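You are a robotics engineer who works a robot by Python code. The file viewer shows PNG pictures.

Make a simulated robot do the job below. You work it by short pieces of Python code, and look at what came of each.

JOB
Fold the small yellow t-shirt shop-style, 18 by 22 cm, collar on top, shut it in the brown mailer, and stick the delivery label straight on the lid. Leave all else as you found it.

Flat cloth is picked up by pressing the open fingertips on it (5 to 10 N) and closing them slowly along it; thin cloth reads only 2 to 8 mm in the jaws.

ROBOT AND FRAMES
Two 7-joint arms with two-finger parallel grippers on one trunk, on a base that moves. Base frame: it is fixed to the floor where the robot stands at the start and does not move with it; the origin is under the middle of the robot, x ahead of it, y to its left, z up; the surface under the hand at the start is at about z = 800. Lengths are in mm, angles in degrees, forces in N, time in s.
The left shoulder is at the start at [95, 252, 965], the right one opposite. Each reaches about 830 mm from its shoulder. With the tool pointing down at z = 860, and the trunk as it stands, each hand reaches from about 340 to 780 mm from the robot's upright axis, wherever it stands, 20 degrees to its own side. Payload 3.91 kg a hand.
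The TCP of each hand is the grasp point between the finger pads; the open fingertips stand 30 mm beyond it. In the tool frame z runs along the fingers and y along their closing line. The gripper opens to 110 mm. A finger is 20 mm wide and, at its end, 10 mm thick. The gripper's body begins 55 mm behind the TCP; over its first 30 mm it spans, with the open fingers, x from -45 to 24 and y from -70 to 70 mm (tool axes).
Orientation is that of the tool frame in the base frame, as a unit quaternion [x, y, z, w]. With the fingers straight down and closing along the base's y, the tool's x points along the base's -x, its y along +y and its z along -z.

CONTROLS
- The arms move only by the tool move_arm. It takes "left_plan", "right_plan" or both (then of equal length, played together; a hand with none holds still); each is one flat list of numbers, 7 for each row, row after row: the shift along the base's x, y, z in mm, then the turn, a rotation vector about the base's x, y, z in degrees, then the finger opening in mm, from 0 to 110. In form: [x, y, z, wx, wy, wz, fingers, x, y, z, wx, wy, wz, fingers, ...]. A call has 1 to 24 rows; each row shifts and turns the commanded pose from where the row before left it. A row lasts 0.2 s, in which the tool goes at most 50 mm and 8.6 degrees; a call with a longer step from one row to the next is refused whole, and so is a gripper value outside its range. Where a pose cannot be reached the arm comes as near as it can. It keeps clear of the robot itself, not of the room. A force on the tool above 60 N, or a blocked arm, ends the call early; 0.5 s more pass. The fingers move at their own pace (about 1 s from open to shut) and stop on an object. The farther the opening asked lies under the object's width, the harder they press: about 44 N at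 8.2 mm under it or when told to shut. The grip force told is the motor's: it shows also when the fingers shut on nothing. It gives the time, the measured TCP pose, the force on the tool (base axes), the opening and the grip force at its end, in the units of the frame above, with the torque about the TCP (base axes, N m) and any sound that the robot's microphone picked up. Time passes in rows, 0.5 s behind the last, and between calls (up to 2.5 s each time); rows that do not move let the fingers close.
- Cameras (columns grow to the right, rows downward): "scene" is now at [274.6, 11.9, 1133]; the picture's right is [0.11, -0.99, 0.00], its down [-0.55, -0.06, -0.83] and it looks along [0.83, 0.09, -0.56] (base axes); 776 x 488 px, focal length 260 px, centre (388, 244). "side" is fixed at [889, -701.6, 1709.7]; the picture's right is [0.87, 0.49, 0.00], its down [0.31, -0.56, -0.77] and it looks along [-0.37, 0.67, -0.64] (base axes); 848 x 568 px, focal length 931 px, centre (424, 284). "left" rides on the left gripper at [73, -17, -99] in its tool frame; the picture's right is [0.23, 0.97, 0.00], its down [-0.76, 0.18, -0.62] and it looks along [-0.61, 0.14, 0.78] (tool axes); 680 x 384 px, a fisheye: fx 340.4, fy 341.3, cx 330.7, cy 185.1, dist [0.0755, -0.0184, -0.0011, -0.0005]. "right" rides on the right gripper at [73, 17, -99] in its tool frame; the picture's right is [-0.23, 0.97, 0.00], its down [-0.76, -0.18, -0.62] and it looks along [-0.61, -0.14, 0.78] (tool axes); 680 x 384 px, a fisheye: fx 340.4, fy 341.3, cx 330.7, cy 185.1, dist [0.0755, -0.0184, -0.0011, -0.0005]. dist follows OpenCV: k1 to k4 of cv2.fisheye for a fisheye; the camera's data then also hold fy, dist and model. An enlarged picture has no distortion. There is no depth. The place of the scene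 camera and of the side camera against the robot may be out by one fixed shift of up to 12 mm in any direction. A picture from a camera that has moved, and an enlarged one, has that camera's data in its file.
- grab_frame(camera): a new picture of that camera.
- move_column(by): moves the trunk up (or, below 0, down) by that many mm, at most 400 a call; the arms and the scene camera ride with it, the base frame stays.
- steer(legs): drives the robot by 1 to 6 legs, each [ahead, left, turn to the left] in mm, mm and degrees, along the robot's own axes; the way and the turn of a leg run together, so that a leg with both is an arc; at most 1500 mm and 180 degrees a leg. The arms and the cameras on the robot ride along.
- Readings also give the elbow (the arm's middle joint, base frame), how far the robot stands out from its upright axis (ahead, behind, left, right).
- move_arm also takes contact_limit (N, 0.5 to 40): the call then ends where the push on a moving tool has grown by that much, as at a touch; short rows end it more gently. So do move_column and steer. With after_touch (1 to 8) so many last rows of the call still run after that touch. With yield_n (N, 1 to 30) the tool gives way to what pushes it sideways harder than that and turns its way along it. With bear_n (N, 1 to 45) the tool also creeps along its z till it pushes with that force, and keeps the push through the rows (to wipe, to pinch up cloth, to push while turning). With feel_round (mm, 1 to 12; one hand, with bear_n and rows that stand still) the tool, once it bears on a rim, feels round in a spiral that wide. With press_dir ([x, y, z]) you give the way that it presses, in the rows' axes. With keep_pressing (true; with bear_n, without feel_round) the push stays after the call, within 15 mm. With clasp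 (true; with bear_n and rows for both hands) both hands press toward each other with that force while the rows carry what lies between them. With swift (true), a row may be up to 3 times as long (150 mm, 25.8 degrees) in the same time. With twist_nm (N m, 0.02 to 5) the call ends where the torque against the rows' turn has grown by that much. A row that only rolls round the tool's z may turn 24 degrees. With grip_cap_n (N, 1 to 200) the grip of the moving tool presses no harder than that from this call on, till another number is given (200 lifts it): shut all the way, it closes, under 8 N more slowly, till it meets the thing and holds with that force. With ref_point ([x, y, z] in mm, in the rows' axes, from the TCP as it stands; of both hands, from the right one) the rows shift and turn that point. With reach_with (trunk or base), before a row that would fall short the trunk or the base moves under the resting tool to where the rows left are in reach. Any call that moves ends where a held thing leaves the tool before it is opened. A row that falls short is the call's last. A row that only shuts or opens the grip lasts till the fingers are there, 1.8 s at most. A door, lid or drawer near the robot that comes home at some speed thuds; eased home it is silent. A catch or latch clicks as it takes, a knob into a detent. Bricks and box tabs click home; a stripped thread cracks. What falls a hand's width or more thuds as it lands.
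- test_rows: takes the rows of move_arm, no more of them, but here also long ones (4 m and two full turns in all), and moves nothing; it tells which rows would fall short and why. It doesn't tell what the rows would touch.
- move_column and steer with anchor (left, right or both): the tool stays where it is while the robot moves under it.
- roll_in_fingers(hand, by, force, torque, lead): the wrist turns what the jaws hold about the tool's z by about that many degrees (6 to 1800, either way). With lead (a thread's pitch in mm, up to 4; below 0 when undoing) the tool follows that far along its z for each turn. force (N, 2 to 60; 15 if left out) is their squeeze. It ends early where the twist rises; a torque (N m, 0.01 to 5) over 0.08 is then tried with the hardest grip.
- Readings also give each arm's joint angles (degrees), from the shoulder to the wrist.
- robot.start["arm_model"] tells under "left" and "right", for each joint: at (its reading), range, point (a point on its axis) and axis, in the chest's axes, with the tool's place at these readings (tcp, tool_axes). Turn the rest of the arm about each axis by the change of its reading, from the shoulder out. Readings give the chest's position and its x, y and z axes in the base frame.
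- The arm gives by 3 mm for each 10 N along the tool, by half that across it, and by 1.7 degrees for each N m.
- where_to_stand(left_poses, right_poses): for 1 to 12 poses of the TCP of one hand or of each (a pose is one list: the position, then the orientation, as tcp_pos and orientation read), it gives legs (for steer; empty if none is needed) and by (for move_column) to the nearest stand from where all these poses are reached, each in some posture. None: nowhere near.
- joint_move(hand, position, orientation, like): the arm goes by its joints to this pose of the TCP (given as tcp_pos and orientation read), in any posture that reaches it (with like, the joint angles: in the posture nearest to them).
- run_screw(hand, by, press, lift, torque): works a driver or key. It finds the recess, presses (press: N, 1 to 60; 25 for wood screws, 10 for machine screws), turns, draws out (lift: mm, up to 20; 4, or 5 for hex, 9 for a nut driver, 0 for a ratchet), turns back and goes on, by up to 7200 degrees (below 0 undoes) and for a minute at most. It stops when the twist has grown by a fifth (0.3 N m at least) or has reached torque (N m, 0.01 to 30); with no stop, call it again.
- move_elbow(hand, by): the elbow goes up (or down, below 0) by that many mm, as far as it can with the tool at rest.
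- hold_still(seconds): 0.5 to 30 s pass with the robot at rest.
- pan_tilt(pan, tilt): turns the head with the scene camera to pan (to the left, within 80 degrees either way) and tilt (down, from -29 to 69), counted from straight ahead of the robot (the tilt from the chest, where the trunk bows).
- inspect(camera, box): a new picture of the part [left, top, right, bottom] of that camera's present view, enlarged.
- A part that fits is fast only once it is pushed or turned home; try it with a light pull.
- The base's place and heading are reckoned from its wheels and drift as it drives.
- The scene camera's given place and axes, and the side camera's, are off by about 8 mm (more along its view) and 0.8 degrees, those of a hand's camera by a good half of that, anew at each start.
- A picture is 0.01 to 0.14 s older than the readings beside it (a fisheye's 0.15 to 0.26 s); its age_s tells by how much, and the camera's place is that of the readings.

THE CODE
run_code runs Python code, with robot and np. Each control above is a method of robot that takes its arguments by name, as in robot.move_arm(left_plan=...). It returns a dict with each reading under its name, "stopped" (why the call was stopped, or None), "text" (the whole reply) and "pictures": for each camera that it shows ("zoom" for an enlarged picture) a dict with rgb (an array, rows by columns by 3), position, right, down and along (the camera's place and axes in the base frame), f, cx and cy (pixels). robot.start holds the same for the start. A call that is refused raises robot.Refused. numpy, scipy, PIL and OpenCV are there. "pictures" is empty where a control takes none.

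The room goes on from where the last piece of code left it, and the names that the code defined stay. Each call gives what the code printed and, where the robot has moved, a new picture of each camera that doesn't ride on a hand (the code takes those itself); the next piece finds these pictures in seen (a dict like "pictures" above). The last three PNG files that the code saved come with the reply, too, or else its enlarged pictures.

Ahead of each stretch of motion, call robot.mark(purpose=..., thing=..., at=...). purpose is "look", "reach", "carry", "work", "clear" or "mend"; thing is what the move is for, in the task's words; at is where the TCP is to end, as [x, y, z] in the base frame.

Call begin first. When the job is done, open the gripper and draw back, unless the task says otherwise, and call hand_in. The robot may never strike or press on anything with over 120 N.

Request:
begin()

```text
The code runs in /workdir/runs/start0.
clock: 0.0
left_tcp_pos: [408.2, 455.2, 1042.3]
left_orientation: [-0.002, 1.0, -0.004, 0.0]
left_ft_force: [0.0, 0.0, 0.0]
left_moment: [0.0, 0.0, 0.0]
left_opening: 110.0
left_gripper_force: 0.2
left_joint angles: [41.5, 127.2, 12.4, 99.4, 130.2, -97.6, 15.4]
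left_elbow: [110.9, 512.8, 1172.0]
right_tcp_pos: [429.8, 45.7, 1088.2]
right_orientation: [-0.003, 1.0, 0.0, 0.004]
right_ft_force: [0.0, 0.0, 0.0]
right_moment: [0.0, 0.0, 0.0]
right_opening: 110.0
right_gripper_force: 0.0
right_joint angles: [162.8, 1.8, -78.2, 74.7, -58.1, 109.2, -98.3]
right_elbow: [365.0, -233.0, 1161.1]
trunk travel left (down, up): [-223.0, 291.0]
robot x, y, heading: [-0.2, 1.1, 0.2]
stands out: [480.0, 320.0, 590.0, 310.0]
chest position: [79.6, -0.2, 976.9]
chest axes: [[0.7917, 0.0, -0.6109], [0.0, 1.0, 0.0], [0.6109, 0.0, 0.7917]]
head pan, tilt: [6.3, 33.9]
at 0 s; pictures: scene, side
```

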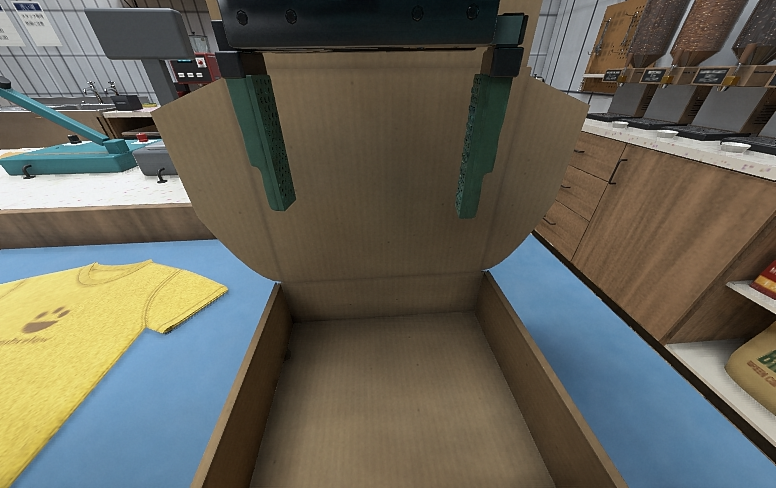

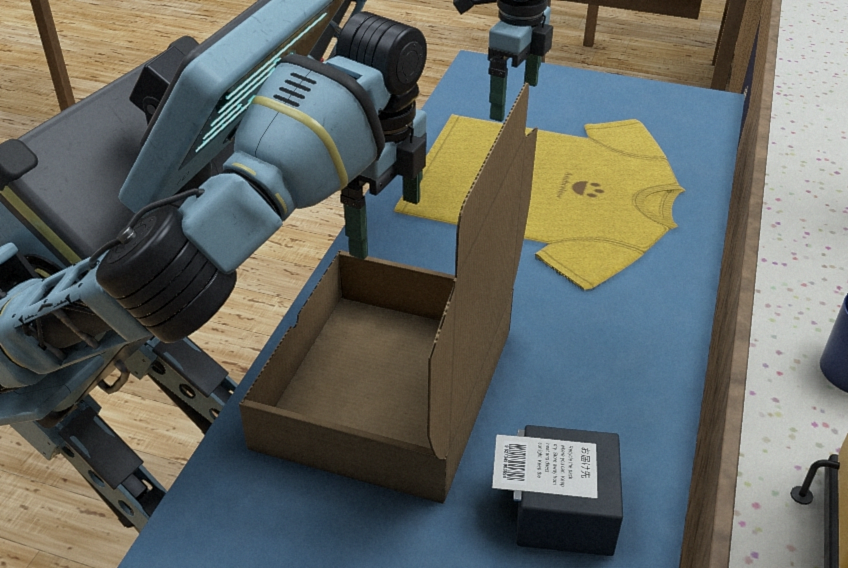

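```python
import numpy as np, cv2
from PIL import Image
print(robot.start.keys())
for k,v in robot.start.items():
    if k not in ('pictures','text'): print(k, v)
for k,p in robot.start['pictures'].items():
    print(k,{a:b for a,b in p.items() if a!='rgb'})
def save(p,name): Image.fromarray(np.asarray(p['rgb']).astype(np.uint8)).save(name)
L=robot.grab_frame(camera='left'); R=robot.grab_frame(camera='right')
print(L['pictures'].keys(), L['text'])
save(L['pictures']['left'],'l.png'); save(R['pictures']['right'],'r.png')
```

```text
dict_keys(['stopped', 'text', 'clock', 'left_tcp_pos', 'left_orientation', 'left_ft_force', 'left_moment', 'left_opening', 'left_gripper_force', 'left_joint angles', 'left_elbow', 'right_tcp_pos', 'right_orientation', 'right_ft_force', 'right_moment', 'right_opening', 'right_gripper_force', 'right_joint angles', 'right_elbow', 'trunk travel left (down, up)', 'robot x, y, heading', 'stands out', 'chest position', 'chest axes', 'head pan, tilt', 'pictures', 'arm_model'])
stopped None
clock 0.0
left_tcp_pos [408.2, 455.2, 1042.3]
left_orientation [-0.002, 1.0, -0.004, 0.0]
left_ft_force [0.0, 0.0, 0.0]
left_moment [0.0, 0.0, 0.0]
left_opening 110.0
left_gripper_force 0.2
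left_joint angles [41.5, 127.2, 12.4, 99.4, 130.2, -97.6, 15.4]
left_elbow [110.9, 512.8, 1172.0]
right_tcp_pos [429.8, 45.7, 1088.2]
right_orientation [-0.003, 1.0, 0.0, 0.004]
right_ft_force [0.0, 0.0, 0.0]
right_moment [0.0, 0.0, 0.0]
right_opening 110.0
right_gripper_force 0.0
right_joint angles [162.8, 1.8, -78.2, 74.7, -58.1, 109.2, -98.3]
right_elbow [365.0, -233.0, 1161.1]
trunk travel left (down, up) [-223.0, 291.0]
robot x, y, heading [-0.2, 1.1, 0.2]
stands out [480.0, 320.0, 590.0, 310.0]
chest position [79.6, -0.2, 976.9]
chest axes [[0.7917, 0.0, -0.6109], [0.0, 1.0, 0.0], [0.6109, 0.0, 0.7917]]
head pan, tilt [6.3, 33.9]
arm_model {'left': {'at': [41.48, 127.18, 12.38, 99.44, 130.23, -97.57, 15.35], 'range': [[-66.0, 170.0], [-23.0, 147.0], [-147.0, 147.0], [2.0, 144.0], [-164.0, 164.0], [-115.0, 115.0], [-172.0, 172.0]], 'point': [[20.0, 182.0, 0.0], [20.0, 252.0, 0.0], [-20.0, 331.5, 45.2], [-94.7, 513.3, 173.9], [-37.0, 510.8, 259.0], [104.2, 456.8, 403.2], [137.7, 456.3, 359.6]], 'axis': [[0.0, -1.0, 0.0], [0.7492, 0.0, 0.6624], [0.4003, -0.7967, -0.4528], [0.6761, 0.5903, -0.441], [-0.6759, 0.2585, -0.6902], [-0.2126, -0.965, -0.1532], [-0.6105, 0.0087, 0.792]], 'slides': [False, False, False, False, False, False, False], 'tcp': [220.1, 455.1, 252.7], 'tool_axes': [[-0.792, -0.003, -0.6105], [0.003, 1.0, -0.0087], [0.6105, -0.0087, -0.792]]}, 'right': {'at': [162.76, 1.8, -78.2, 74.68, -58.12, 109.18, -98.28], 'range': [[-66.0, 170.0], [-23.0, 147.0], [-147.0, 147.0], [2.0, 144.0], [-164.0, 164.0], [-115.0, 115.0], [-172.0, 172.0]], 'point': [[20.0, -182.0, 0.0], [20.0, -252.0, 0.0], [49.6, -255.1, 95.3], [113.0, -233.1, 320.4], [113.1, -149.8, 380.6], [91.9, 45.6, 451.4], [125.9, 45.6, 408.2]], 'axis': [[0.0, -1.0, 0.0], [0.9551, 0.0, -0.2964], [0.2962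, -0.0314, 0.9546], [-0.9368, -0.2043, 0.284], [-0.1013, 0.9353, 0.3389], [-0.7791, 0.1373, -0.6117], [0.6176, 0.0006, -0.7865]], 'slides': [False, False, False, False, False, False, False], 'tcp': [209.3, 45.7, 302.0], 'tool_axes': [[-0.7865, -0.0068, -0.6176], [-0.0057, 1.0, -0.0037], [0.6176, 0.0006, -0.7865]]}}
scene {'position': array([ 274.6,   11.9, 1133. ]), 'right': array([ 0.1097, -0.994 ,  0.    ]), 'down': array([-0.5538, -0.0611, -0.8304]), 'along': array([ 0.8254,  0.0911, -0.5571]), 'f': 260.0, 'cx': 388.0, 'cy': 244.0, 'age_s': 0.097}
right {'position': array([ 355. ,   62.2, 1186. ]), 'right': array([0.2213, 0.9752, 0.0021]), 'down': array([ 0.7585, -0.1735,  0.6282]), 'along': array([ 0.613 , -0.1374, -0.778 ]), 'f': 340.4, 'cx': 330.7, 'cy': 185.1, 'fy': 341.3, 'dist': array([ 0.0755, -0.0184, -0.0011, -0.0005]), 'model': 'fisheye', 'age_s': 0.189}
left {'position': array([ 334.9,  439. , 1141.7]), 'right': array([-0.2297,  0.9732, -0.0081]), 'down': array([0.7625, 0.1852, 0.62  ]), 'along': array([ 0.6049,  0.1363, -0.7846]), 'f': 340.4, 'cx': 330.7, 'cy': 185.1, 'fy': 341.3, 'dist': array([ 0.0755, -0.0184, -0.0011, -0.0005]), 'model': 'fisheye', 'age_s': 0.191}
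side {'position': array([ 889. , -701.6, 1709.7]), 'right': array([0.874, 0.486, 0.   ]), 'down': array([ 0.3129, -0.5627, -0.7652]), 'along': array([-0.3719,  0.6688, -0.6438]), 'f': 930.6, 'cx': 424.0, 'cy': 284.0, 'age_s': 0.082}
dict_keys(['left']) taken
at 0 s; pictures: l.png, r.png
```

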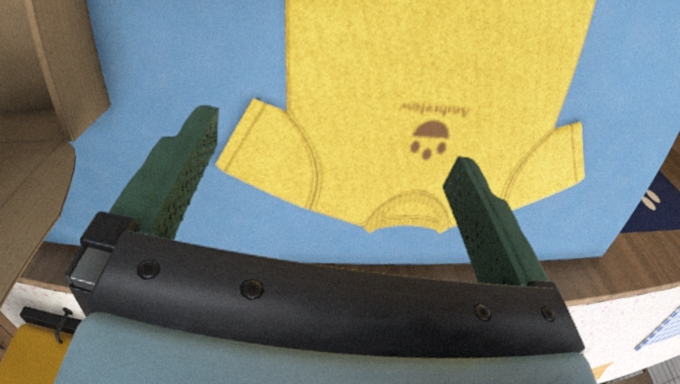

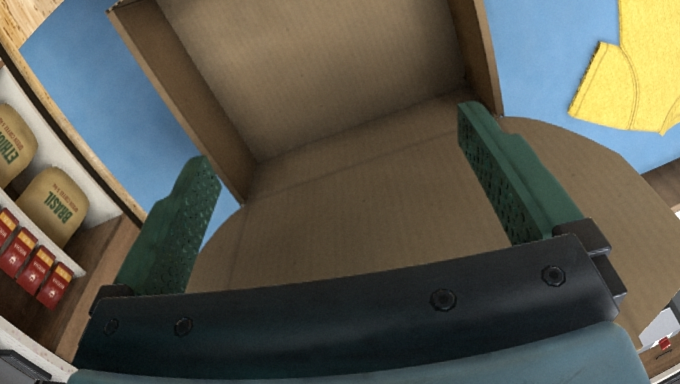

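```python
def zoom(cam,box,name):
    r=robot.inspect(camera=cam,box=box); p=r['pictures']['zoom']; save(p,name); return p
z1=zoom('side',[220,60,600,520],'z1.png')
z2=zoom('side',[380,90,720,310],'z2.png')
z3=zoom('side',[460,400,660,568],'z3.png')
print(z1['rgb'].shape,{a:b for a,b in z1.items() if a!='rgb'})
```

```text
(568, 848, 3) {'position': array([ 889. , -701.6, 1709.7]), 'right': array([0.874, 0.486, 0.   ]), 'down': array([ 0.3129, -0.5627, -0.7652]), 'along': array([-0.3719,  0.6688, -0.6438]), 'f': 1149.1, 'cx': 441.3, 'cy': 276.6, 'age_s': 0.082}
at 0 s; pictures: z1.png, z2.png, z3.png
```

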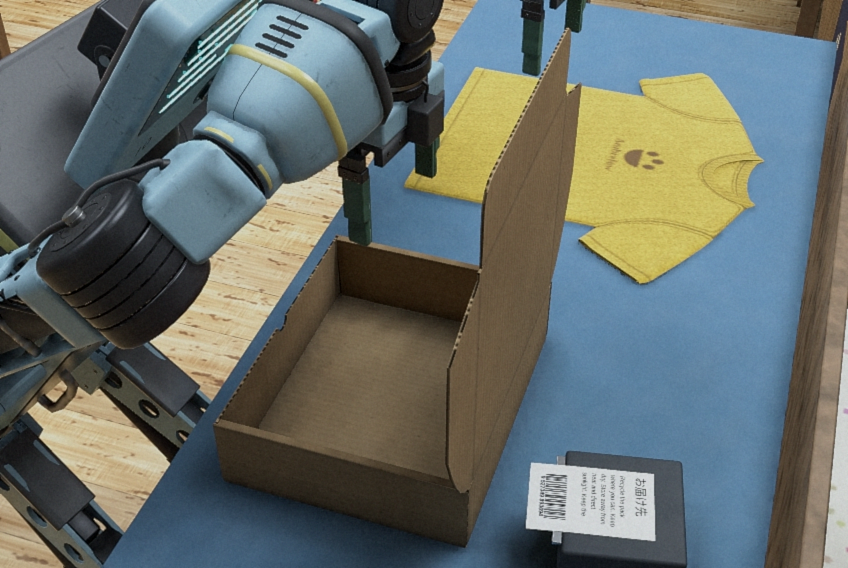

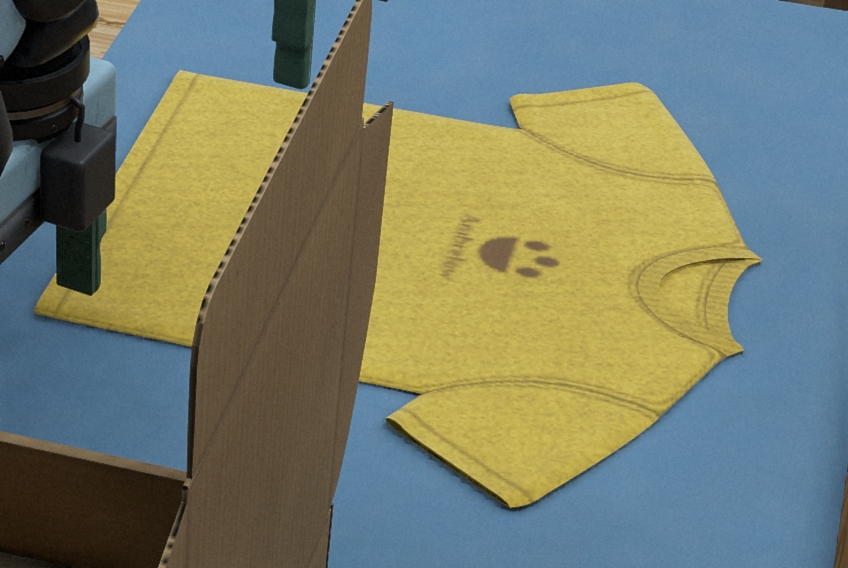

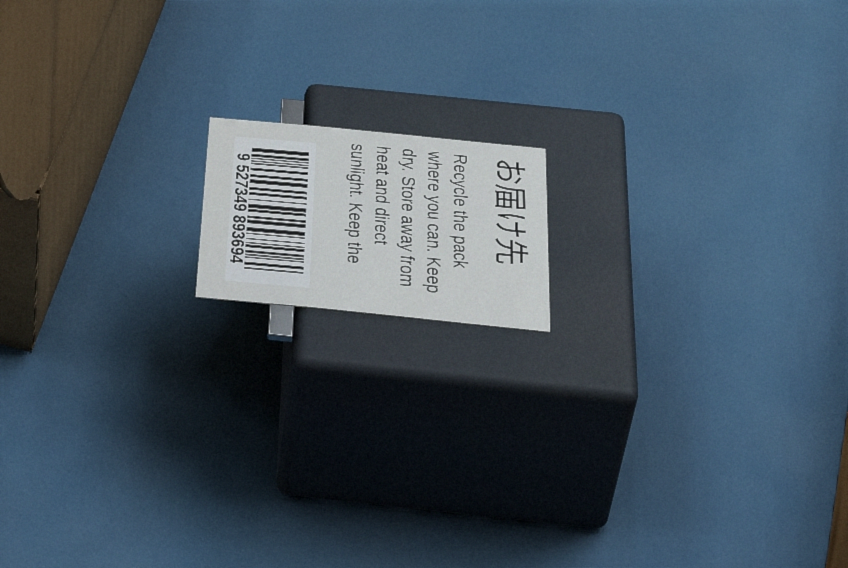

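```python
def ray(p,u,v):
    if p.get('model')=='fisheye':
        K=np.array([[p['f'],0,p['cx']],[0,p['fy'],p['cy']],[0,0,1.]])
        xd=(u-p['cx'])/p['f']; yd=(v-p['cy'])/p['fy']; td=np.hypot(xd,yd); k=p['dist']; t=td
        for _ in range(30):
            f=t*(1+k[0]*t**2+k[1]*t**4+k[2]*t**6+k[3]*t**8)-td
            df=1+3*k[0]*t**2+5*k[1]*t**4+7*k[2]*t**6+9*k[3]*t**8
            t-=f/df
        s=np.sin(t)/td if td>1e-9 else 1
        d=xd*s*p['right']+yd*s*p['down']+np.cos(t)*p['along']
    else:
        d=(u-p['cx'])/p['f']*p['right']+(v-p['cy'])/p.get('fy',p['f'])*p['down']+p['along']
    return np.array(p['position'],float), d/np.linalg.norm(d)
def onz(p,u,v,z=800):
    o,d=ray(p,u,v); return o+d*(z-o[2])/d[2]
def proj(p,X):
    X=np.array(X,float)-p['position']; x,y,z=X@p['right'],X@p['down'],X@p['along']
    if p.get('model')=='fisheye':
        r=np.hypot(x,y); t=np.arctan2(r,z); k=p['dist']; td=t*(1+k[0]*t**2+k[1]*t**4+k[2]*t**6+k[3]*t**8)
        return np.array([p['cx']+p['f']*td*x/max(r,1e-9),p['cy']+p['fy']*td*y/max(r,1e-9)])
    return np.array([p['cx']+p['f']*x/z,p['cy']+p.get('fy',p['f'])*y/z])
def tri(obs):
    A=np.zeros((3,3));b=np.zeros(3);rs=[]
    for p,u,v in obs:
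        o,d=ray(p,u,v);M=np.eye(3)-np.outer(d,d);A+=M;b+=M@o;rs.append((o,M))
    X=np.linalg.solve(A,b); return X,[round(float(np.linalg.norm(M@(X-o))),1) for o,M in rs]
np.set_printoptions(precision=1,suppress=True,linewidth=160)
S0=robot.start['pictures']; side0=S0['side']; sc0=S0['scene']; l0=L['pictures']['left']; r0=R['pictures']['right']
def ortho(p,x0,x1,y0,y1,z=800,s=2.0,grid=50):
    # top view: up = +x, left = +y
    xs=np.arange(x1,x0,-1/s); ys=np.arange(y1,y0,-1/s)
    X,Y=np.meshgrid(xs,ys,indexing='ij'); P=np.stack([X,Y,np.full_like(X,z)],-1)-p['position']
    x,y,zz=P@p['right'],P@p['down'],P@p['along']
    if p.get('model')=='fisheye':
        r=np.hypot(x,y)+1e-9;t=np.arctan2(r,zz);k=p['dist'];td=t*(1+k[0]*t**2+k[1]*t**4+k[2]*t**6+k[3]*t**8)
        u=p['cx']+p['f']*td*x/r;v=p['cy']+p['fy']*td*y/r
        u[t>1.5]=-10
    else:
        u=p['cx']+p['f']*x/zz;v=p['cy']+p['f']*y/zz;u[zz<1]=-10
    im=cv2.remap(np.asarray(p['rgb']).astype(np.uint8),u.astype(np.float32),v.astype(np.float32),cv2.INTER_CUBIC)
    im=np.ascontiguousarray(im)
    if grid:
        ov=im.copy()
        for gx in range(int(np.ceil(x0/grid)*grid),int(x1)+1,grid):
            r_=int(round((x1-gx)*s));cv2.line(ov,(0,r_),(im.shape[1],r_),(255,0,0),1);cv2.putText(im,str(gx),(2,r_-2),0,0.4,(255,255,255),1);cv2.putText(ov,str(gx),(2,r_-2),0,0.4,(255,255,255),1)
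        for gy in range(int(np.ceil(y0/grid)*grid),int(y1)+1,grid):
            c=int(round((y1-gy)*s));cv2.line(ov,(c,0),(c,im.shape[0]),(255,0,0),1);cv2.putText(im,str(gy),(c+2,12),0,0.4,(255,255,255),1);cv2.putText(ov,str(gy),(c+2,12),0,0.4,(255,255,255),1)
        im=cv2.addWeighted(im,0.65,ov,0.35,0)
    return im
def sv(im,name): Image.fromarray(im).save(name)
sv(ortho(side0,150,850,-450,850,s=1),'o1.png')
sv(ortho(l0,150,800,100,850,s=1.3),'o2.png')
sv(ortho(sc0,150,850,-450,850,s=1),'o3.png')
```

```text
at 0 s; pictures: o1.png, o2.png, o3.png
```

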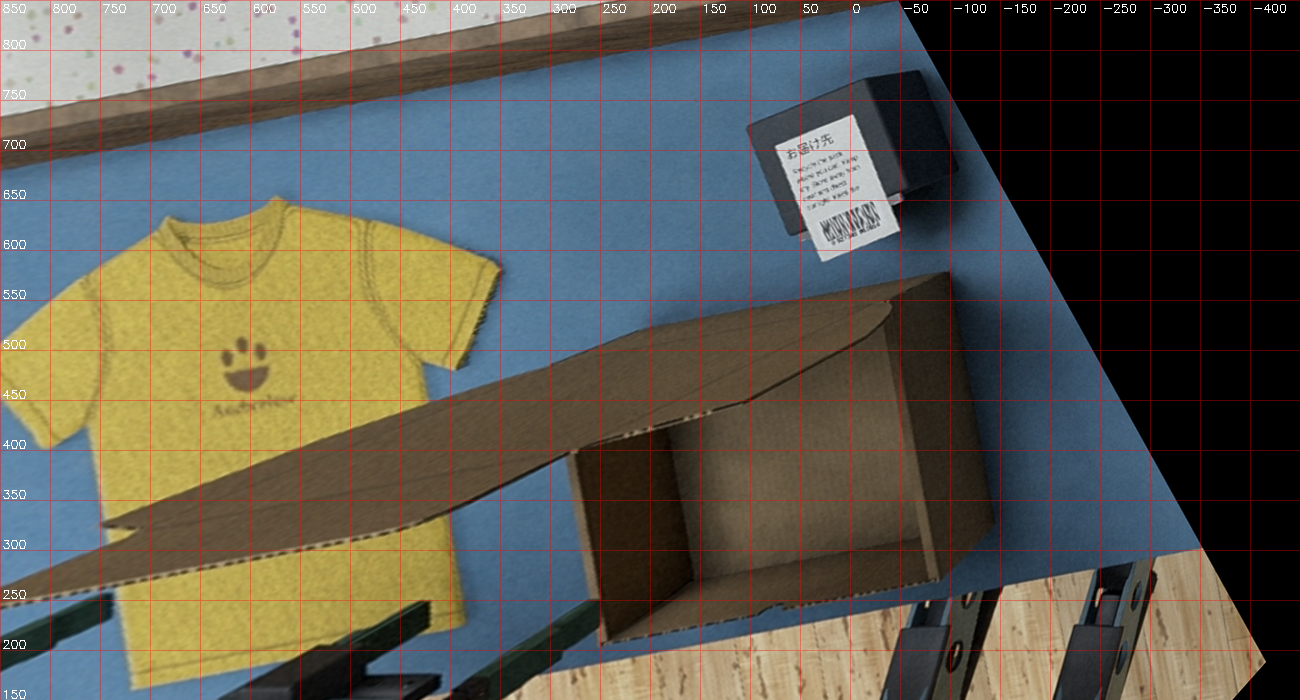

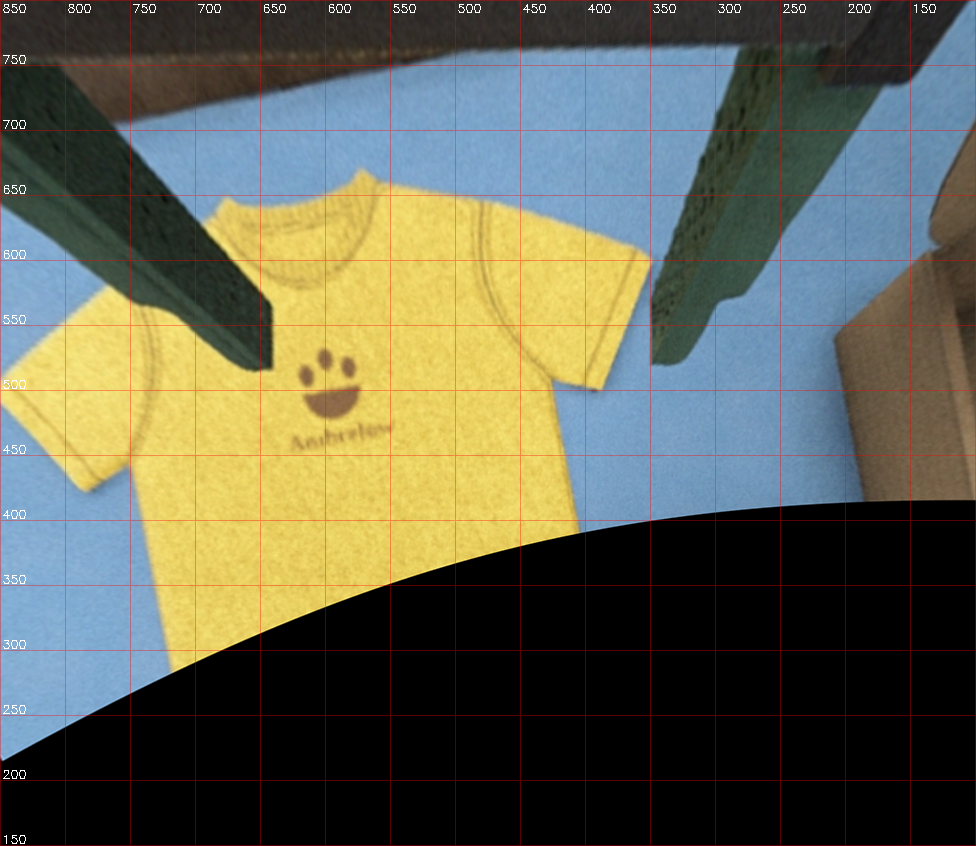

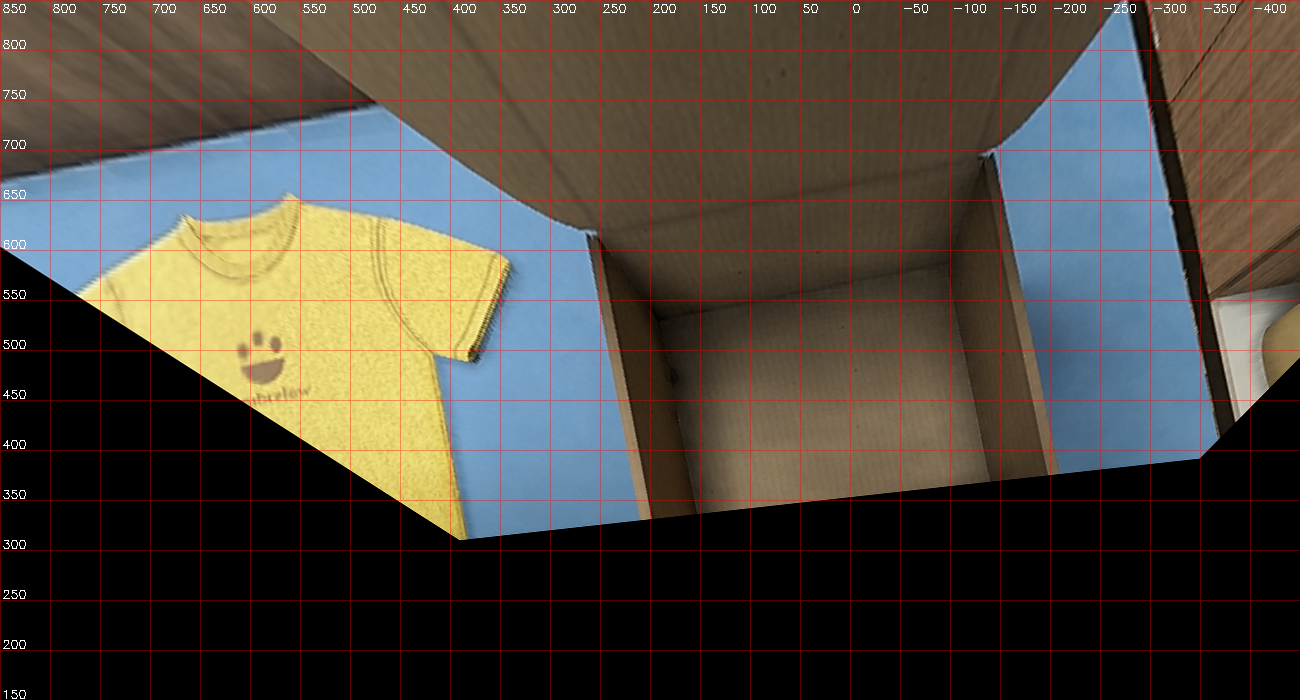

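```python
z4=zoom('side',[400,70,600,300],'z4.png')
z5=zoom('side',[380,260,560,510],'z5.png')
z6=zoom('side',[230,240,480,470],'z6.png')
for nm,uv in dict(tfl=(462,50),tbl=(742,95),tf=(120,566),tb=(680,566)).items(): print(nm,onz(side0,*uv))
```

```text
tfl [ 52.9 971.4 800. ]
tbl [ 634.2 1066.3  800. ]
tf [ 304.6 -348.9  800. ]
tb [850.9 -45.1 800. ]
at 0 s; pictures: z4.png, z5.png, z6.png
```

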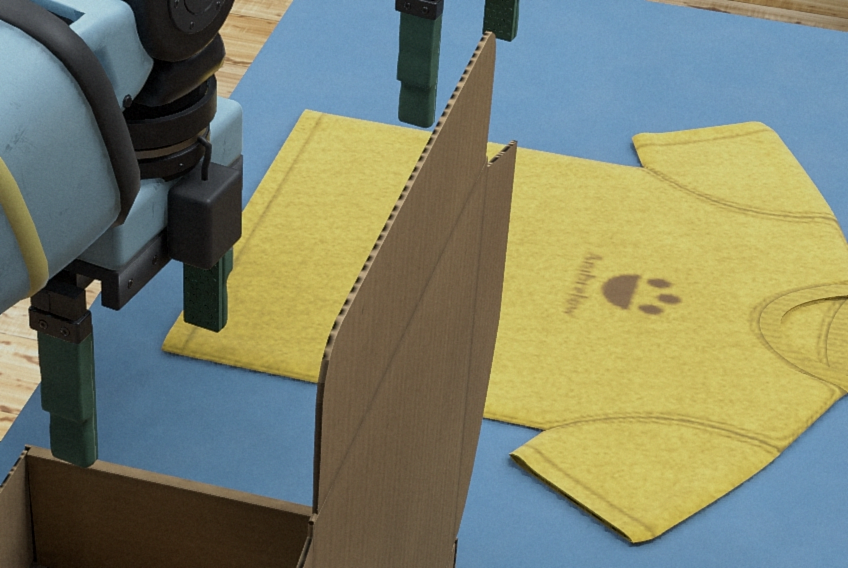

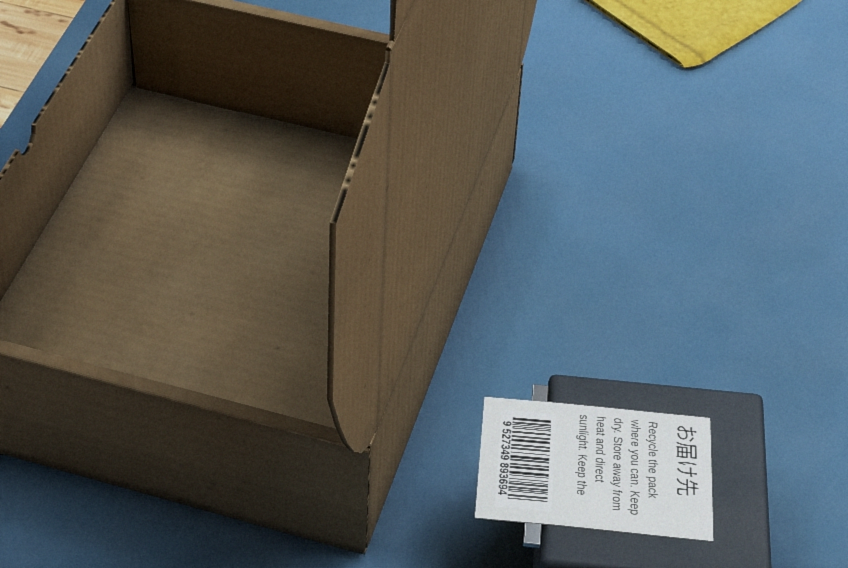

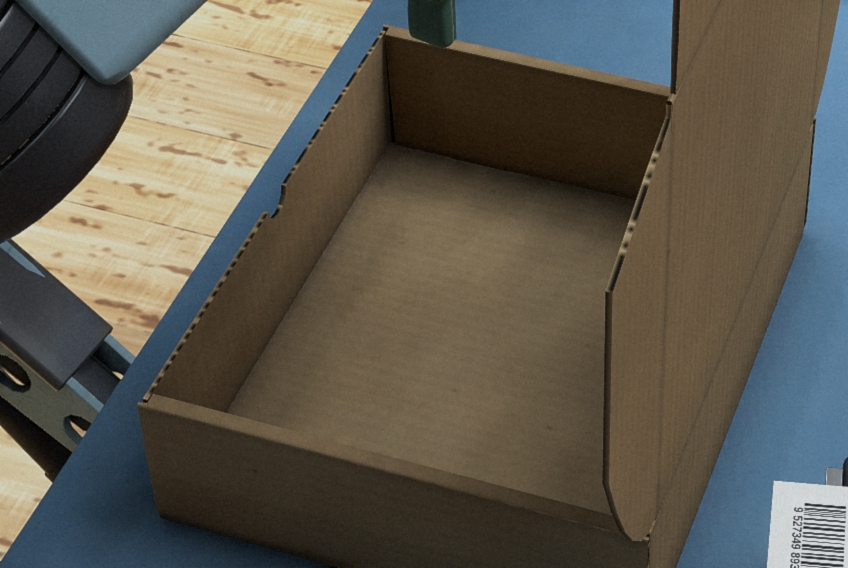

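```python
TH=np.radians(10.7); U=np.array([np.cos(TH),np.sin(TH),0]); V=np.array([-np.sin(TH),np.cos(TH),0]); Z=np.array([0,0,1.])
def T(X): X=np.array(X,float); return np.array([X@U,X@V,X[2]])
def B(t): return t[0]*U+t[1]*V+t[2]*Z
def vert(p,uv,base):
    o,d=ray(p,*uv); t=((base[:2]-o[:2])@d[:2])/(d[:2]@d[:2]); return o+t*d
fr=onz(z6,161,516); print('front right bottom',T(fr),'top',T(vert(z6,(139,404),fr)))
br=onz(z5,364,552); print('back right bottom',T(br),'top',T(vert(z5,(367,453),br)))
bl=onz(z5,514,162); print('back left bottom',T(bl),'top',T(vert(z5,(523,66),bl)))
print('inner front left bottom',T(onz(z6,394,142,803)))
for nm,obs in dict(
 Lwingtip=[(z4,516,141),(sc0,152,111)],
 Lwingroot=[(z4,488,165),(sc0,224,79)],
 Rwingtip=[(z5,331,223),(sc0,589,104)],
 Rwingroot=[(z5,390,43),(sc0,531,78)],
 BLtop=[(z5,523,66),(sc0,276,283),(r0,503,116)],
 BRtop=[(z5,367,453),(sc0,489,270),(r0,240,205)],
 FRtop=[(z6,139,404),(r0,107,10)],
 sleeveR=[(z2,516,508),(sc0,228,289),(l0,216,164)],
 sleeveR2=[(z2,386,418),(sc0,163,334),(l0,252,98)],
 collarR=[(z2,743,351),(sc0,151,260),(l0,368,233)],
 collarL=[(z2,761,260),(sc0,96,263),(l0,443,233)],
 armpitR=[(z2,421,393),(sc0,145,328),(l0,287,112)],
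 ).items():
    X,e=tri(obs); print(nm,T(X),e)
print('shirt (side cam)')
for nm,uv in dict(hemR=(34,313),hemL=(179,70),pitR=(421,393),pitL=(520,129),slR=(516,508),slR2=(386,418),slL=(641,83),slL2=(510,96),shR=(660,418),shL=(717,182),nkR=(727,357),nkL=(746,247),cR=(743,351),cL=(761,260),cMid=(729,300)).items():
    print(nm,T(onz(z2,*uv,803)))
pb=onz(z3,606,528); print('printer',T(pb),T(vert(z3,(637,396),pb)),T(onz(z3,279,493)))
```

```text
front right bottom [ 294.8 -202.6  800. ] top [ 294.4 -202.9  883.5]
back right bottom [ 551.7 -204.   800. ] top [ 552.1 -203.9  880.3]
back left bottom [551.9 110.5 800. ] top [552.6 110.6 879.5]
inner front left bottom [298.8 100.7 803. ]
Lwingtip [ 556.7  160.1 1103.9] [3.3, 3.3]
Lwingroot [ 557.4   88.2 1129.8] [4.5, 4.5]
Rwingtip [ 554.7 -268.1 1103.1] [1.6, 1.6]
Rwingroot [ 551.3 -191.2 1129.9] [5.4, 5.4]
BLtop [557.4  96.7 891.1] [2.1, 6.3, 7.5]
BRtop [ 557.5 -210.2  890.5] [3.5, 2.7, 5.6]
FRtop [ 304.2 -207.9  889.7] [5.9, 5.9]
sleeveR [645.  231.2 802.2] [5.2, 5.9, 7.1]
sleeveR2 [552.2 286.4 804.9] [6.3, 7.4, 9.0]
collarR [753.6 433.8 802.3] [3.2, 7.6, 7.0]
collarL [753.1 545.4 800.7] [3.7, 7.7, 6.2]
armpitR [567.7 323.3 802.8] [6.7, 7.2, 10.1]
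shirt (side cam)
hemR [296.4 330.3 803. ]
hemL [293.8 669.  803. ]
pitR [561.  325.9 803. ]
pitL [560.8 665.7 803. ]
slR [640.  232.6 803. ]
slR2 [545.7 293.5 803. ]
slL [636.4 761.9 803. ]
slL2 [544.6 710.9 803. ]
shR [709.8 348.1 803. ]
shL [709.4 638.1 803. ]
nkR [742.1 426.6 803. ]
nkL [739. 560. 803.]
cR [751.2 436.5 803. ]
cL [750.7 547.1 803. ]
cMid [735.5 491.9 803. ]
printer [ 755.5 -212.9  800. ] [ 755.8 -212.9  873. ] [ 648.8 -234.1  800. ]
at 0 s; pictures: none, as the robot has not moved
```

```python
from scipy.spatial.transform import Rotation as Ro
RT=Ro.from_rotvec([0,0,TH]); RD=Ro.from_quat([0,1,0,0])
def ori(yaw=0,pitch=0,roll=0):
    # table-frame: start fingers down closing along v; roll about u, pitch (+ = fingers point away from robot), then yaw about z
    return RT*Ro.from_euler('z',yaw,degrees=True)*Ro.from_euler('y',-pitch,degrees=True)*Ro.from_euler('x',roll,degrees=True)*RD
def pose(t,R): return [float(x) for x in B(np.array(t,float))]+[float(x) for x in R.as_quat()]
def ws(lp,rp):
    kw={}
    if lp: kw['left_poses']=lp
    if rp: kw['right_poses']=rp
    r=robot.where_to_stand(**kw); return r['text']
print(ws([pose([700,583,830],ori())],[pose([320,589,830],ori())]))
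print(ws([pose([700,403,830],ori())],[pose([320,409,830],ori())]))
print(ws([pose([320,589,830],ori())],[pose([700,583,830],ori())]))
print(ws([pose([700,700,1200],ori(90)),pose([400,700,830],ori(90))],[pose([700,320,1200],ori(90)),pose([400,320,830],ori(90))]))
print(ws([pose([550,700,1200],ori(90)),pose([400,700,830],ori(90))],[pose([550,320,1200],ori(-90)),pose([400,320,830],ori(-90))]))
print(ws([pose([550,700,1200],ori(-90)),pose([400,700,830],ori(-90))],[pose([550,320,1200],ori(90)),pose([400,320,830],ori(90))]))
```

```text
legs: [[0.0, 600.0, 0.0], [0.0, 0.0, -15.0]]
by: 200.0
legs: [[0.0, 450.0, 0.0], [0.0, 0.0, -15.0]]
by: 100.0
legs: [[75.0, 525.0, 0.0], [0.0, 0.0, 30.0]]
by: 200.0
legs: [[150.0, 300.0, 0.0], [0.0, 0.0, 15.0]]
by: 200.0
legs: [[150.0, 300.0, 0.0]]
by: 200.0
legs: [[150.0, 300.0, 0.0]]
by: 200.0
at 0 s; pictures: scene, side
```

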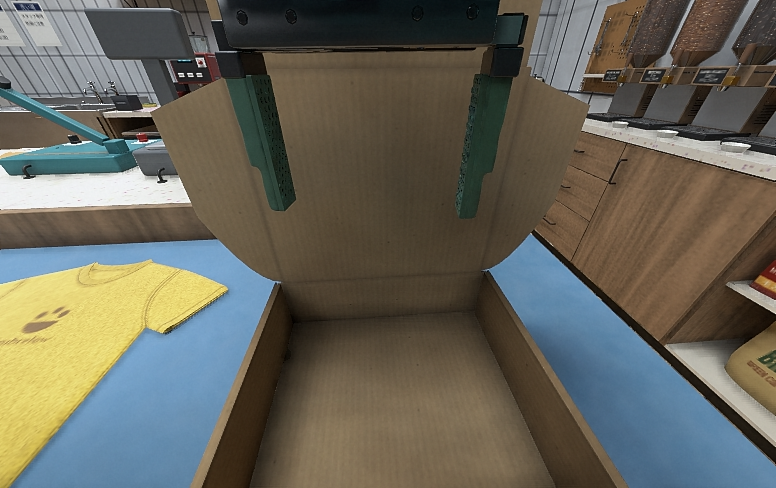

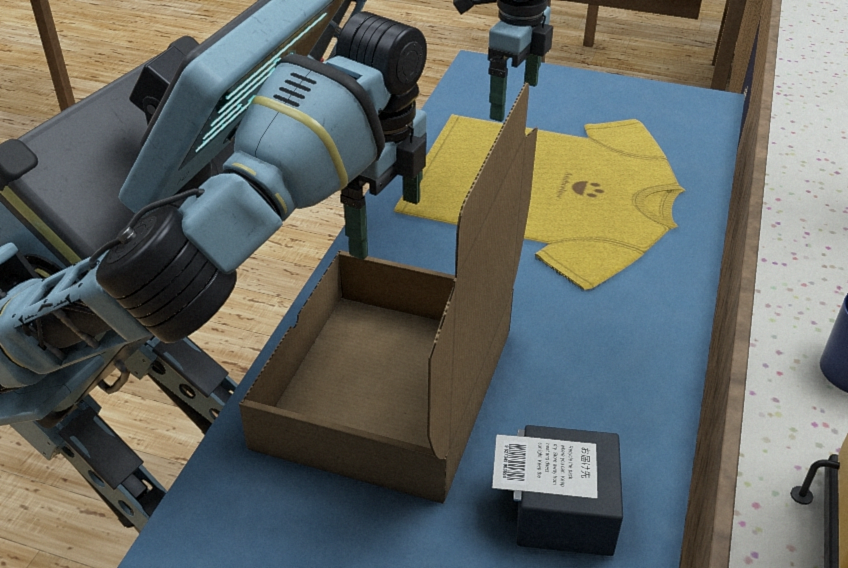

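```python
def show(r):
    for h in ('left','right'):
        R_=RT.inv()*Ro.from_quat(r[h+'_orientation']); M=R_.as_matrix()
        print(h[0].upper(),'tcp(T)',T(r[h+'_tcp_pos']),'z',np.round(M[:,2],2).tolist(),'y',np.round(M[:,1],2).tolist(),'F',T(r[h+'_ft_force']),'open',r[h+'_opening'],'grip',r[h+'_gripper_force'],'q',r[h+'_joint angles'],'elb',T(r[h+'_elbow']))
    x,y,hd=r['robot x, y, heading']
    print('t',r['clock'],'base(T)',T([x,y,0])[:2],'hd',round(hd-10.7,1),'chest',T(r['chest position']),r['chest axes'][0],'trunk',r['trunk travel left (down, up)'],'out',r['stands out'],'stopped:',r['stopped'])
    extra={k:v for k,v in r.items() if k not in robot.start and k!='pictures'}
    if extra: print(extra)
robot.mark(purpose='reach',thing='yellow t-shirt',at=[float(x) for x in B([700,583,830])])
st=robot.move_column(by=220); show(st); print(st['text'])
```

```text
L tcp(T) [ 486.6  371.8 1261.1] z [-0.0, -0.01, -1.0] y [0.18, 0.98, -0.01] F [-0.1 -0.2 -0.1] open 110.0 grip 0.1 q [12.1, 127.0, 23.5, 90.9, 127.5, -98.8, 15.2] elb [ 205.   481.4 1386. ]
R tcp(T) [ 431.9  -34.9 1307.1] z [0.0, -0.0, -1.0] y [0.18, 0.98, -0.0] F [ 0.1  0.1 -0.1] open 110.0 grip 0.0 q [141.2, -2.1, -73.1, 63.9, -68.3, 115.3, -104.9] elb [ 289.9 -269.5 1355. ]
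t 3.3 base(T) [0.  1.2] hd -10.5 chest [  31.4   -5.6 1191.7] [0.9292, -0.0001, -0.3695] trunk [-443.0, 71.0] out [480.0, 280.0, 580.0, 310.0] stopped: None
clock: 3.3
left_tcp_pos: [409.1, 455.7, 1261.1]
left_orientation: [-0.003, 1.0, -0.004, -0.001]
left_ft_force: [-0.1, -0.2, -0.1]
left_moment: [0.03, 0.0, 0.0]
left_opening: 110.0
left_gripper_force: 0.1
left_joint angles: [12.1, 127.0, 23.5, 90.9, 127.5, -98.8, 15.2]
left_elbow: [112.1, 511.1, 1386.0]
right_tcp_pos: [430.9, 45.9, 1307.1]
right_orientation: [-0.003, 1.0, 0.0, 0.002]
right_ft_force: [0.1, 0.1, -0.1]
right_moment: [0.01, 0.0, 0.01]
right_opening: 110.0
right_gripper_force: 0.0
right_joint angles: [141.2, -2.1, -73.1, 63.9, -68.3, 115.3, -104.9]
right_elbow: [334.9, -211.0, 1355.0]
trunk travel left (down, up): [-443.0, 71.0]
robot x, y, heading: [-0.2, 1.2, 0.2]
stands out: [480.0, 280.0, 580.0, 310.0]
chest position: [31.9, 0.3, 1191.7]
chest axes: [[0.9292, -0.0001, -0.3695], [0.0, 1.0, -0.0001], [0.3695, 0.0001, 0.9292]]
head pan, tilt: [6.3, 33.9]
at 3 s; pictures: scene, side
```

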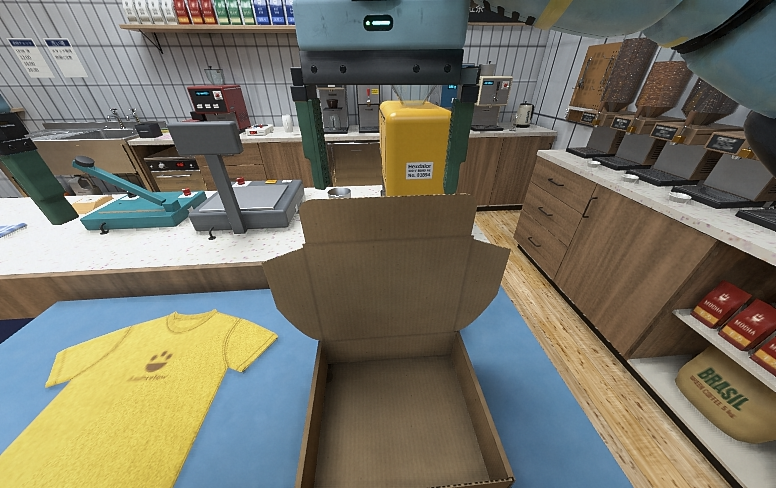

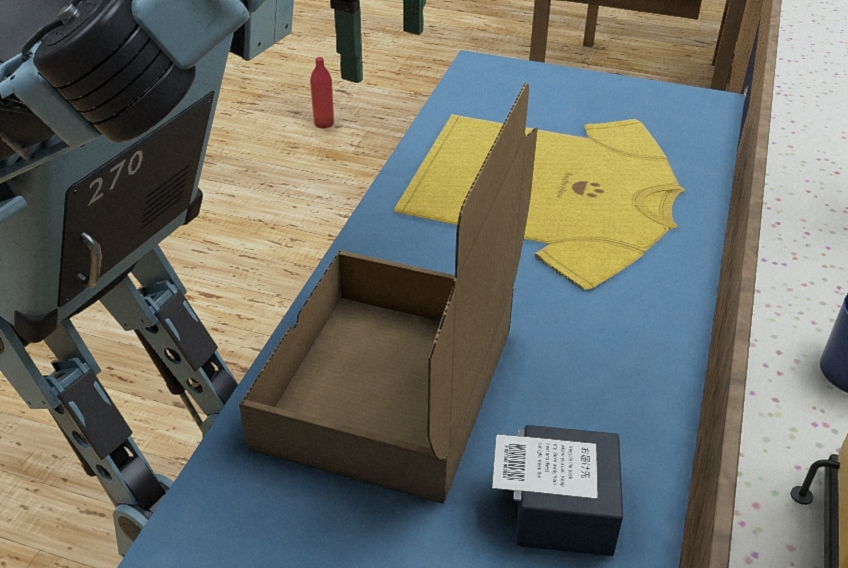

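```python
sc1=seen['scene']; side1=seen['side']
print('bottle',T(onz(side1,323,126,0)), 'chair leg',T(onz(side1,590,46,0)))
def orthoT(p,u0,u1,v0,v1,z=803,s=2.0,grid=50):
    q=dict(p)
    for k in ('position','right','down','along'): q[k]=T(p[k])
    return ortho(q,u0,u1,v0,v1,z,s,grid)
zs=zoom('scene',[0,260,330,488],'tmp.png')
sv(orthoT(zs,230,830,150,850,s=1.4),'o1.png')
sv(orthoT(z2,230,830,150,850,s=1.4),'o2.png')
zb=zoom('scene',[230,170,560,488],'z.png')
AM=robot.start['arm_model']
def fk(h,q,full=False):
    m=AM[h]; R=np.eye(3); t=np.zeros(3); pts=[]; axs=[]
    for i in range(7):
        a=np.array(m['axis'][i]); a/=np.linalg.norm(a); p=np.array(m['point'][i],float)
        pts.append(R@p+t); axs.append(R@a)
        Ri=Ro.from_rotvec(a*np.radians(q[i]-m['at'][i])).as_matrix()
        t=R@(p-Ri@p)+t; R=R@Ri
    P=R@np.array(m['tcp'])+t; M=R@np.array(m['tool_axes']).T
    return (P,M,np.array(pts),np.array(axs)) if full else (P,M)
C=np.array(st['chest axes']).T; c=np.array(st['chest position'])
for h in ('left','right'):
    P,M,pts,axs=fk(h,st[h+'_joint angles'],True); print(C@P+c,st[h+'_tcp_pos'],Ro.from_matrix(C@M).as_quat()); print((C@pts.T).T+c)
print({a:b for a,b in sc1.items() if a!='rgb'})
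```

```text
bottle [-516.7 1793.     0. ] chair leg [ 270.6 2727.2    0. ]
[ 409.   455.8 1261.2] [409.1, 455.7, 1261.1] [-0.  1. -0. -0.]
[[  50.5  182.3 1184.3]
 [  50.5  252.3 1184.3]
 [  60.5  332.  1243.5]
 [ 112.5  510.9 1386.6]
 [ 210.   509.9 1419.4]
 [ 409.6  457.2 1451.2]
 [ 409.4  456.8 1396.2]]
[ 430.9   46.2 1306.9] [430.9, 45.9, 1307.1] [-0.  1. -0.  0.]
[[  50.5 -181.7 1184.3]
 [  50.5 -251.7 1184.3]
 [ 137.3 -248.  1233.5]
 [ 334.7 -210.8 1355.2]
 [ 382.7 -136.4 1407.5]
 [ 430.    46.3 1496.9]
 [ 430.3   46.3 1441.9]]
{'position': array([ 196.6,   12. , 1368.3]), 'right': array([ 0.1, -1. ,  0. ]), 'down': array([-0.6, -0.1, -0.8]), 'along': array([ 0.8,  0.1, -0.6]), 'f': 260.0, 'cx': 388.0, 'cy': 244.0, 'age_s': 0.081}
at 3 s; pictures: o1.png, o2.png, z.png
```

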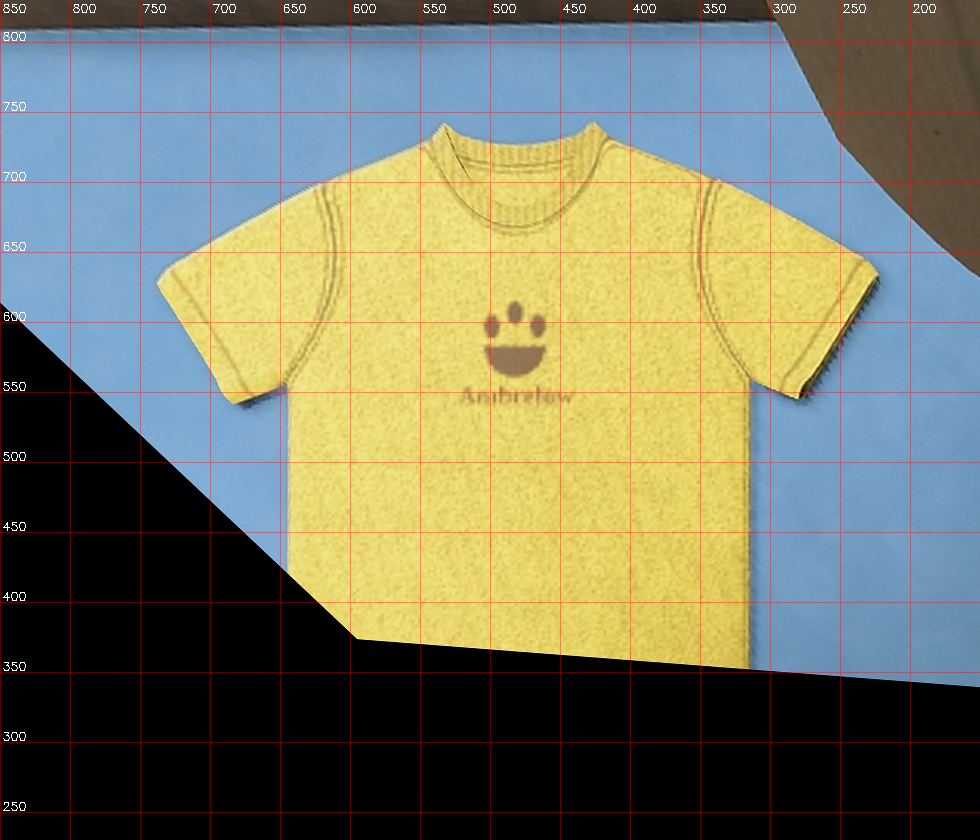

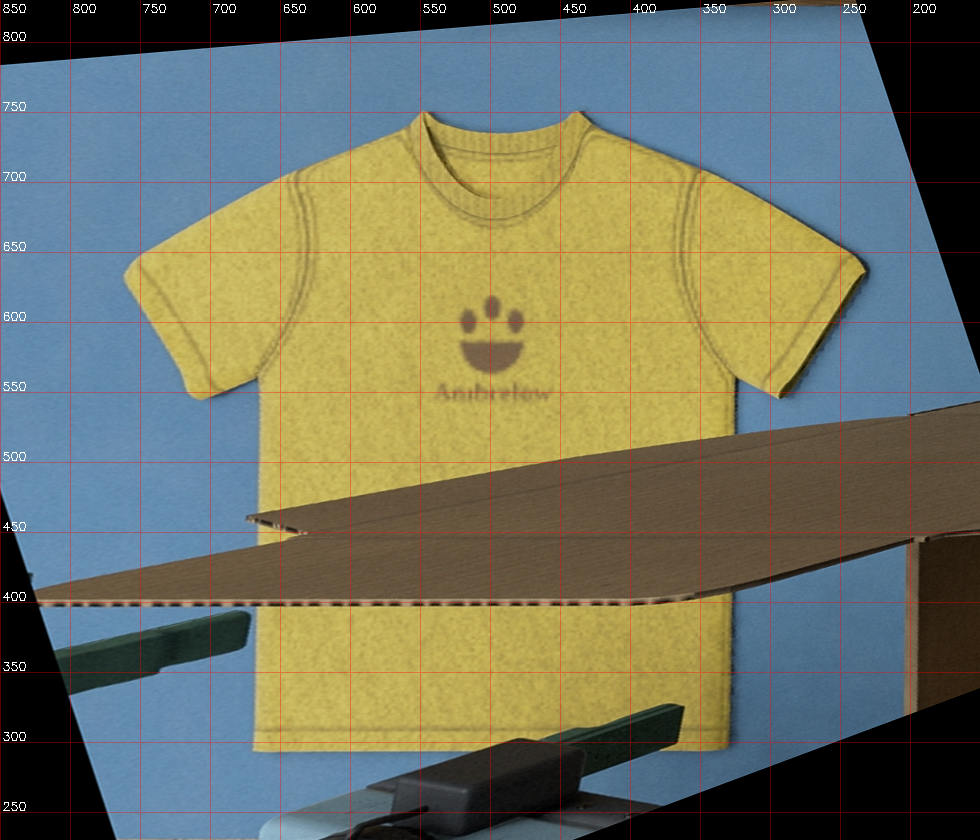

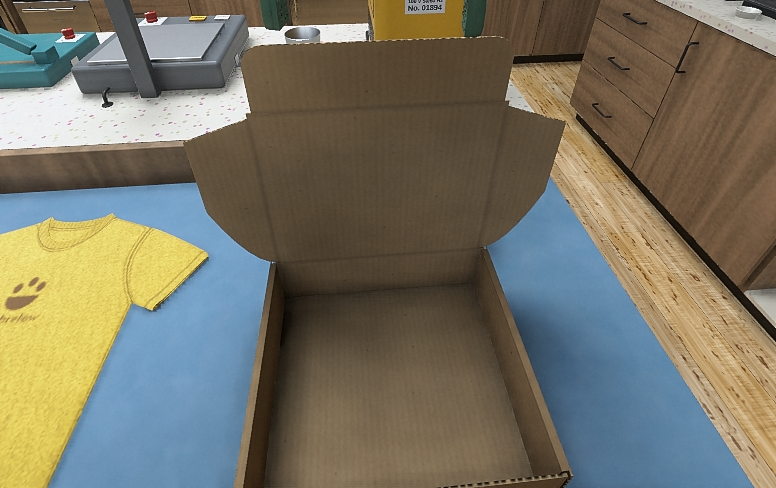

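```python
from scipy.optimize import least_squares
def symm(p,uvL,uvR):
    f=lambda x: np.r_[proj(p,[x[0],x[1],x[2]])-uvL,proj(p,[x[0],-x[1],x[2]])-uvR]
    r=least_squares(f,[0,150,800]); return r.x,r.fun
print('torso low corners',symm(side1,(196,205),(48,328)))
print('thigh top',symm(side1,(165,283),(75,367)))
print('thigh low',symm(side1,(215,325),(122,415)))
print('knee',symm(side1,(222,412),(143,512)))
zz=zoom('side',[0,180,330,568],'z.png')
```

```text
torso low corners (array([ 14.7, 154. , 877.2]), array([ 1.9,  2.4, -1.6, -2. ]))
thigh top (array([-34.9, 103.3, 736.7]), array([ 2.2,  2.6, -2. , -2.3]))
thigh low (array([ 49.6, 109.6, 680.6]), array([ 0.9,  0.9, -0.8, -0.8]))
knee (array([ 27.1, 114.5, 444.9]), array([ 4.5,  4.3, -4.1, -3.9]))
at 3 s; pictures: z.png
```

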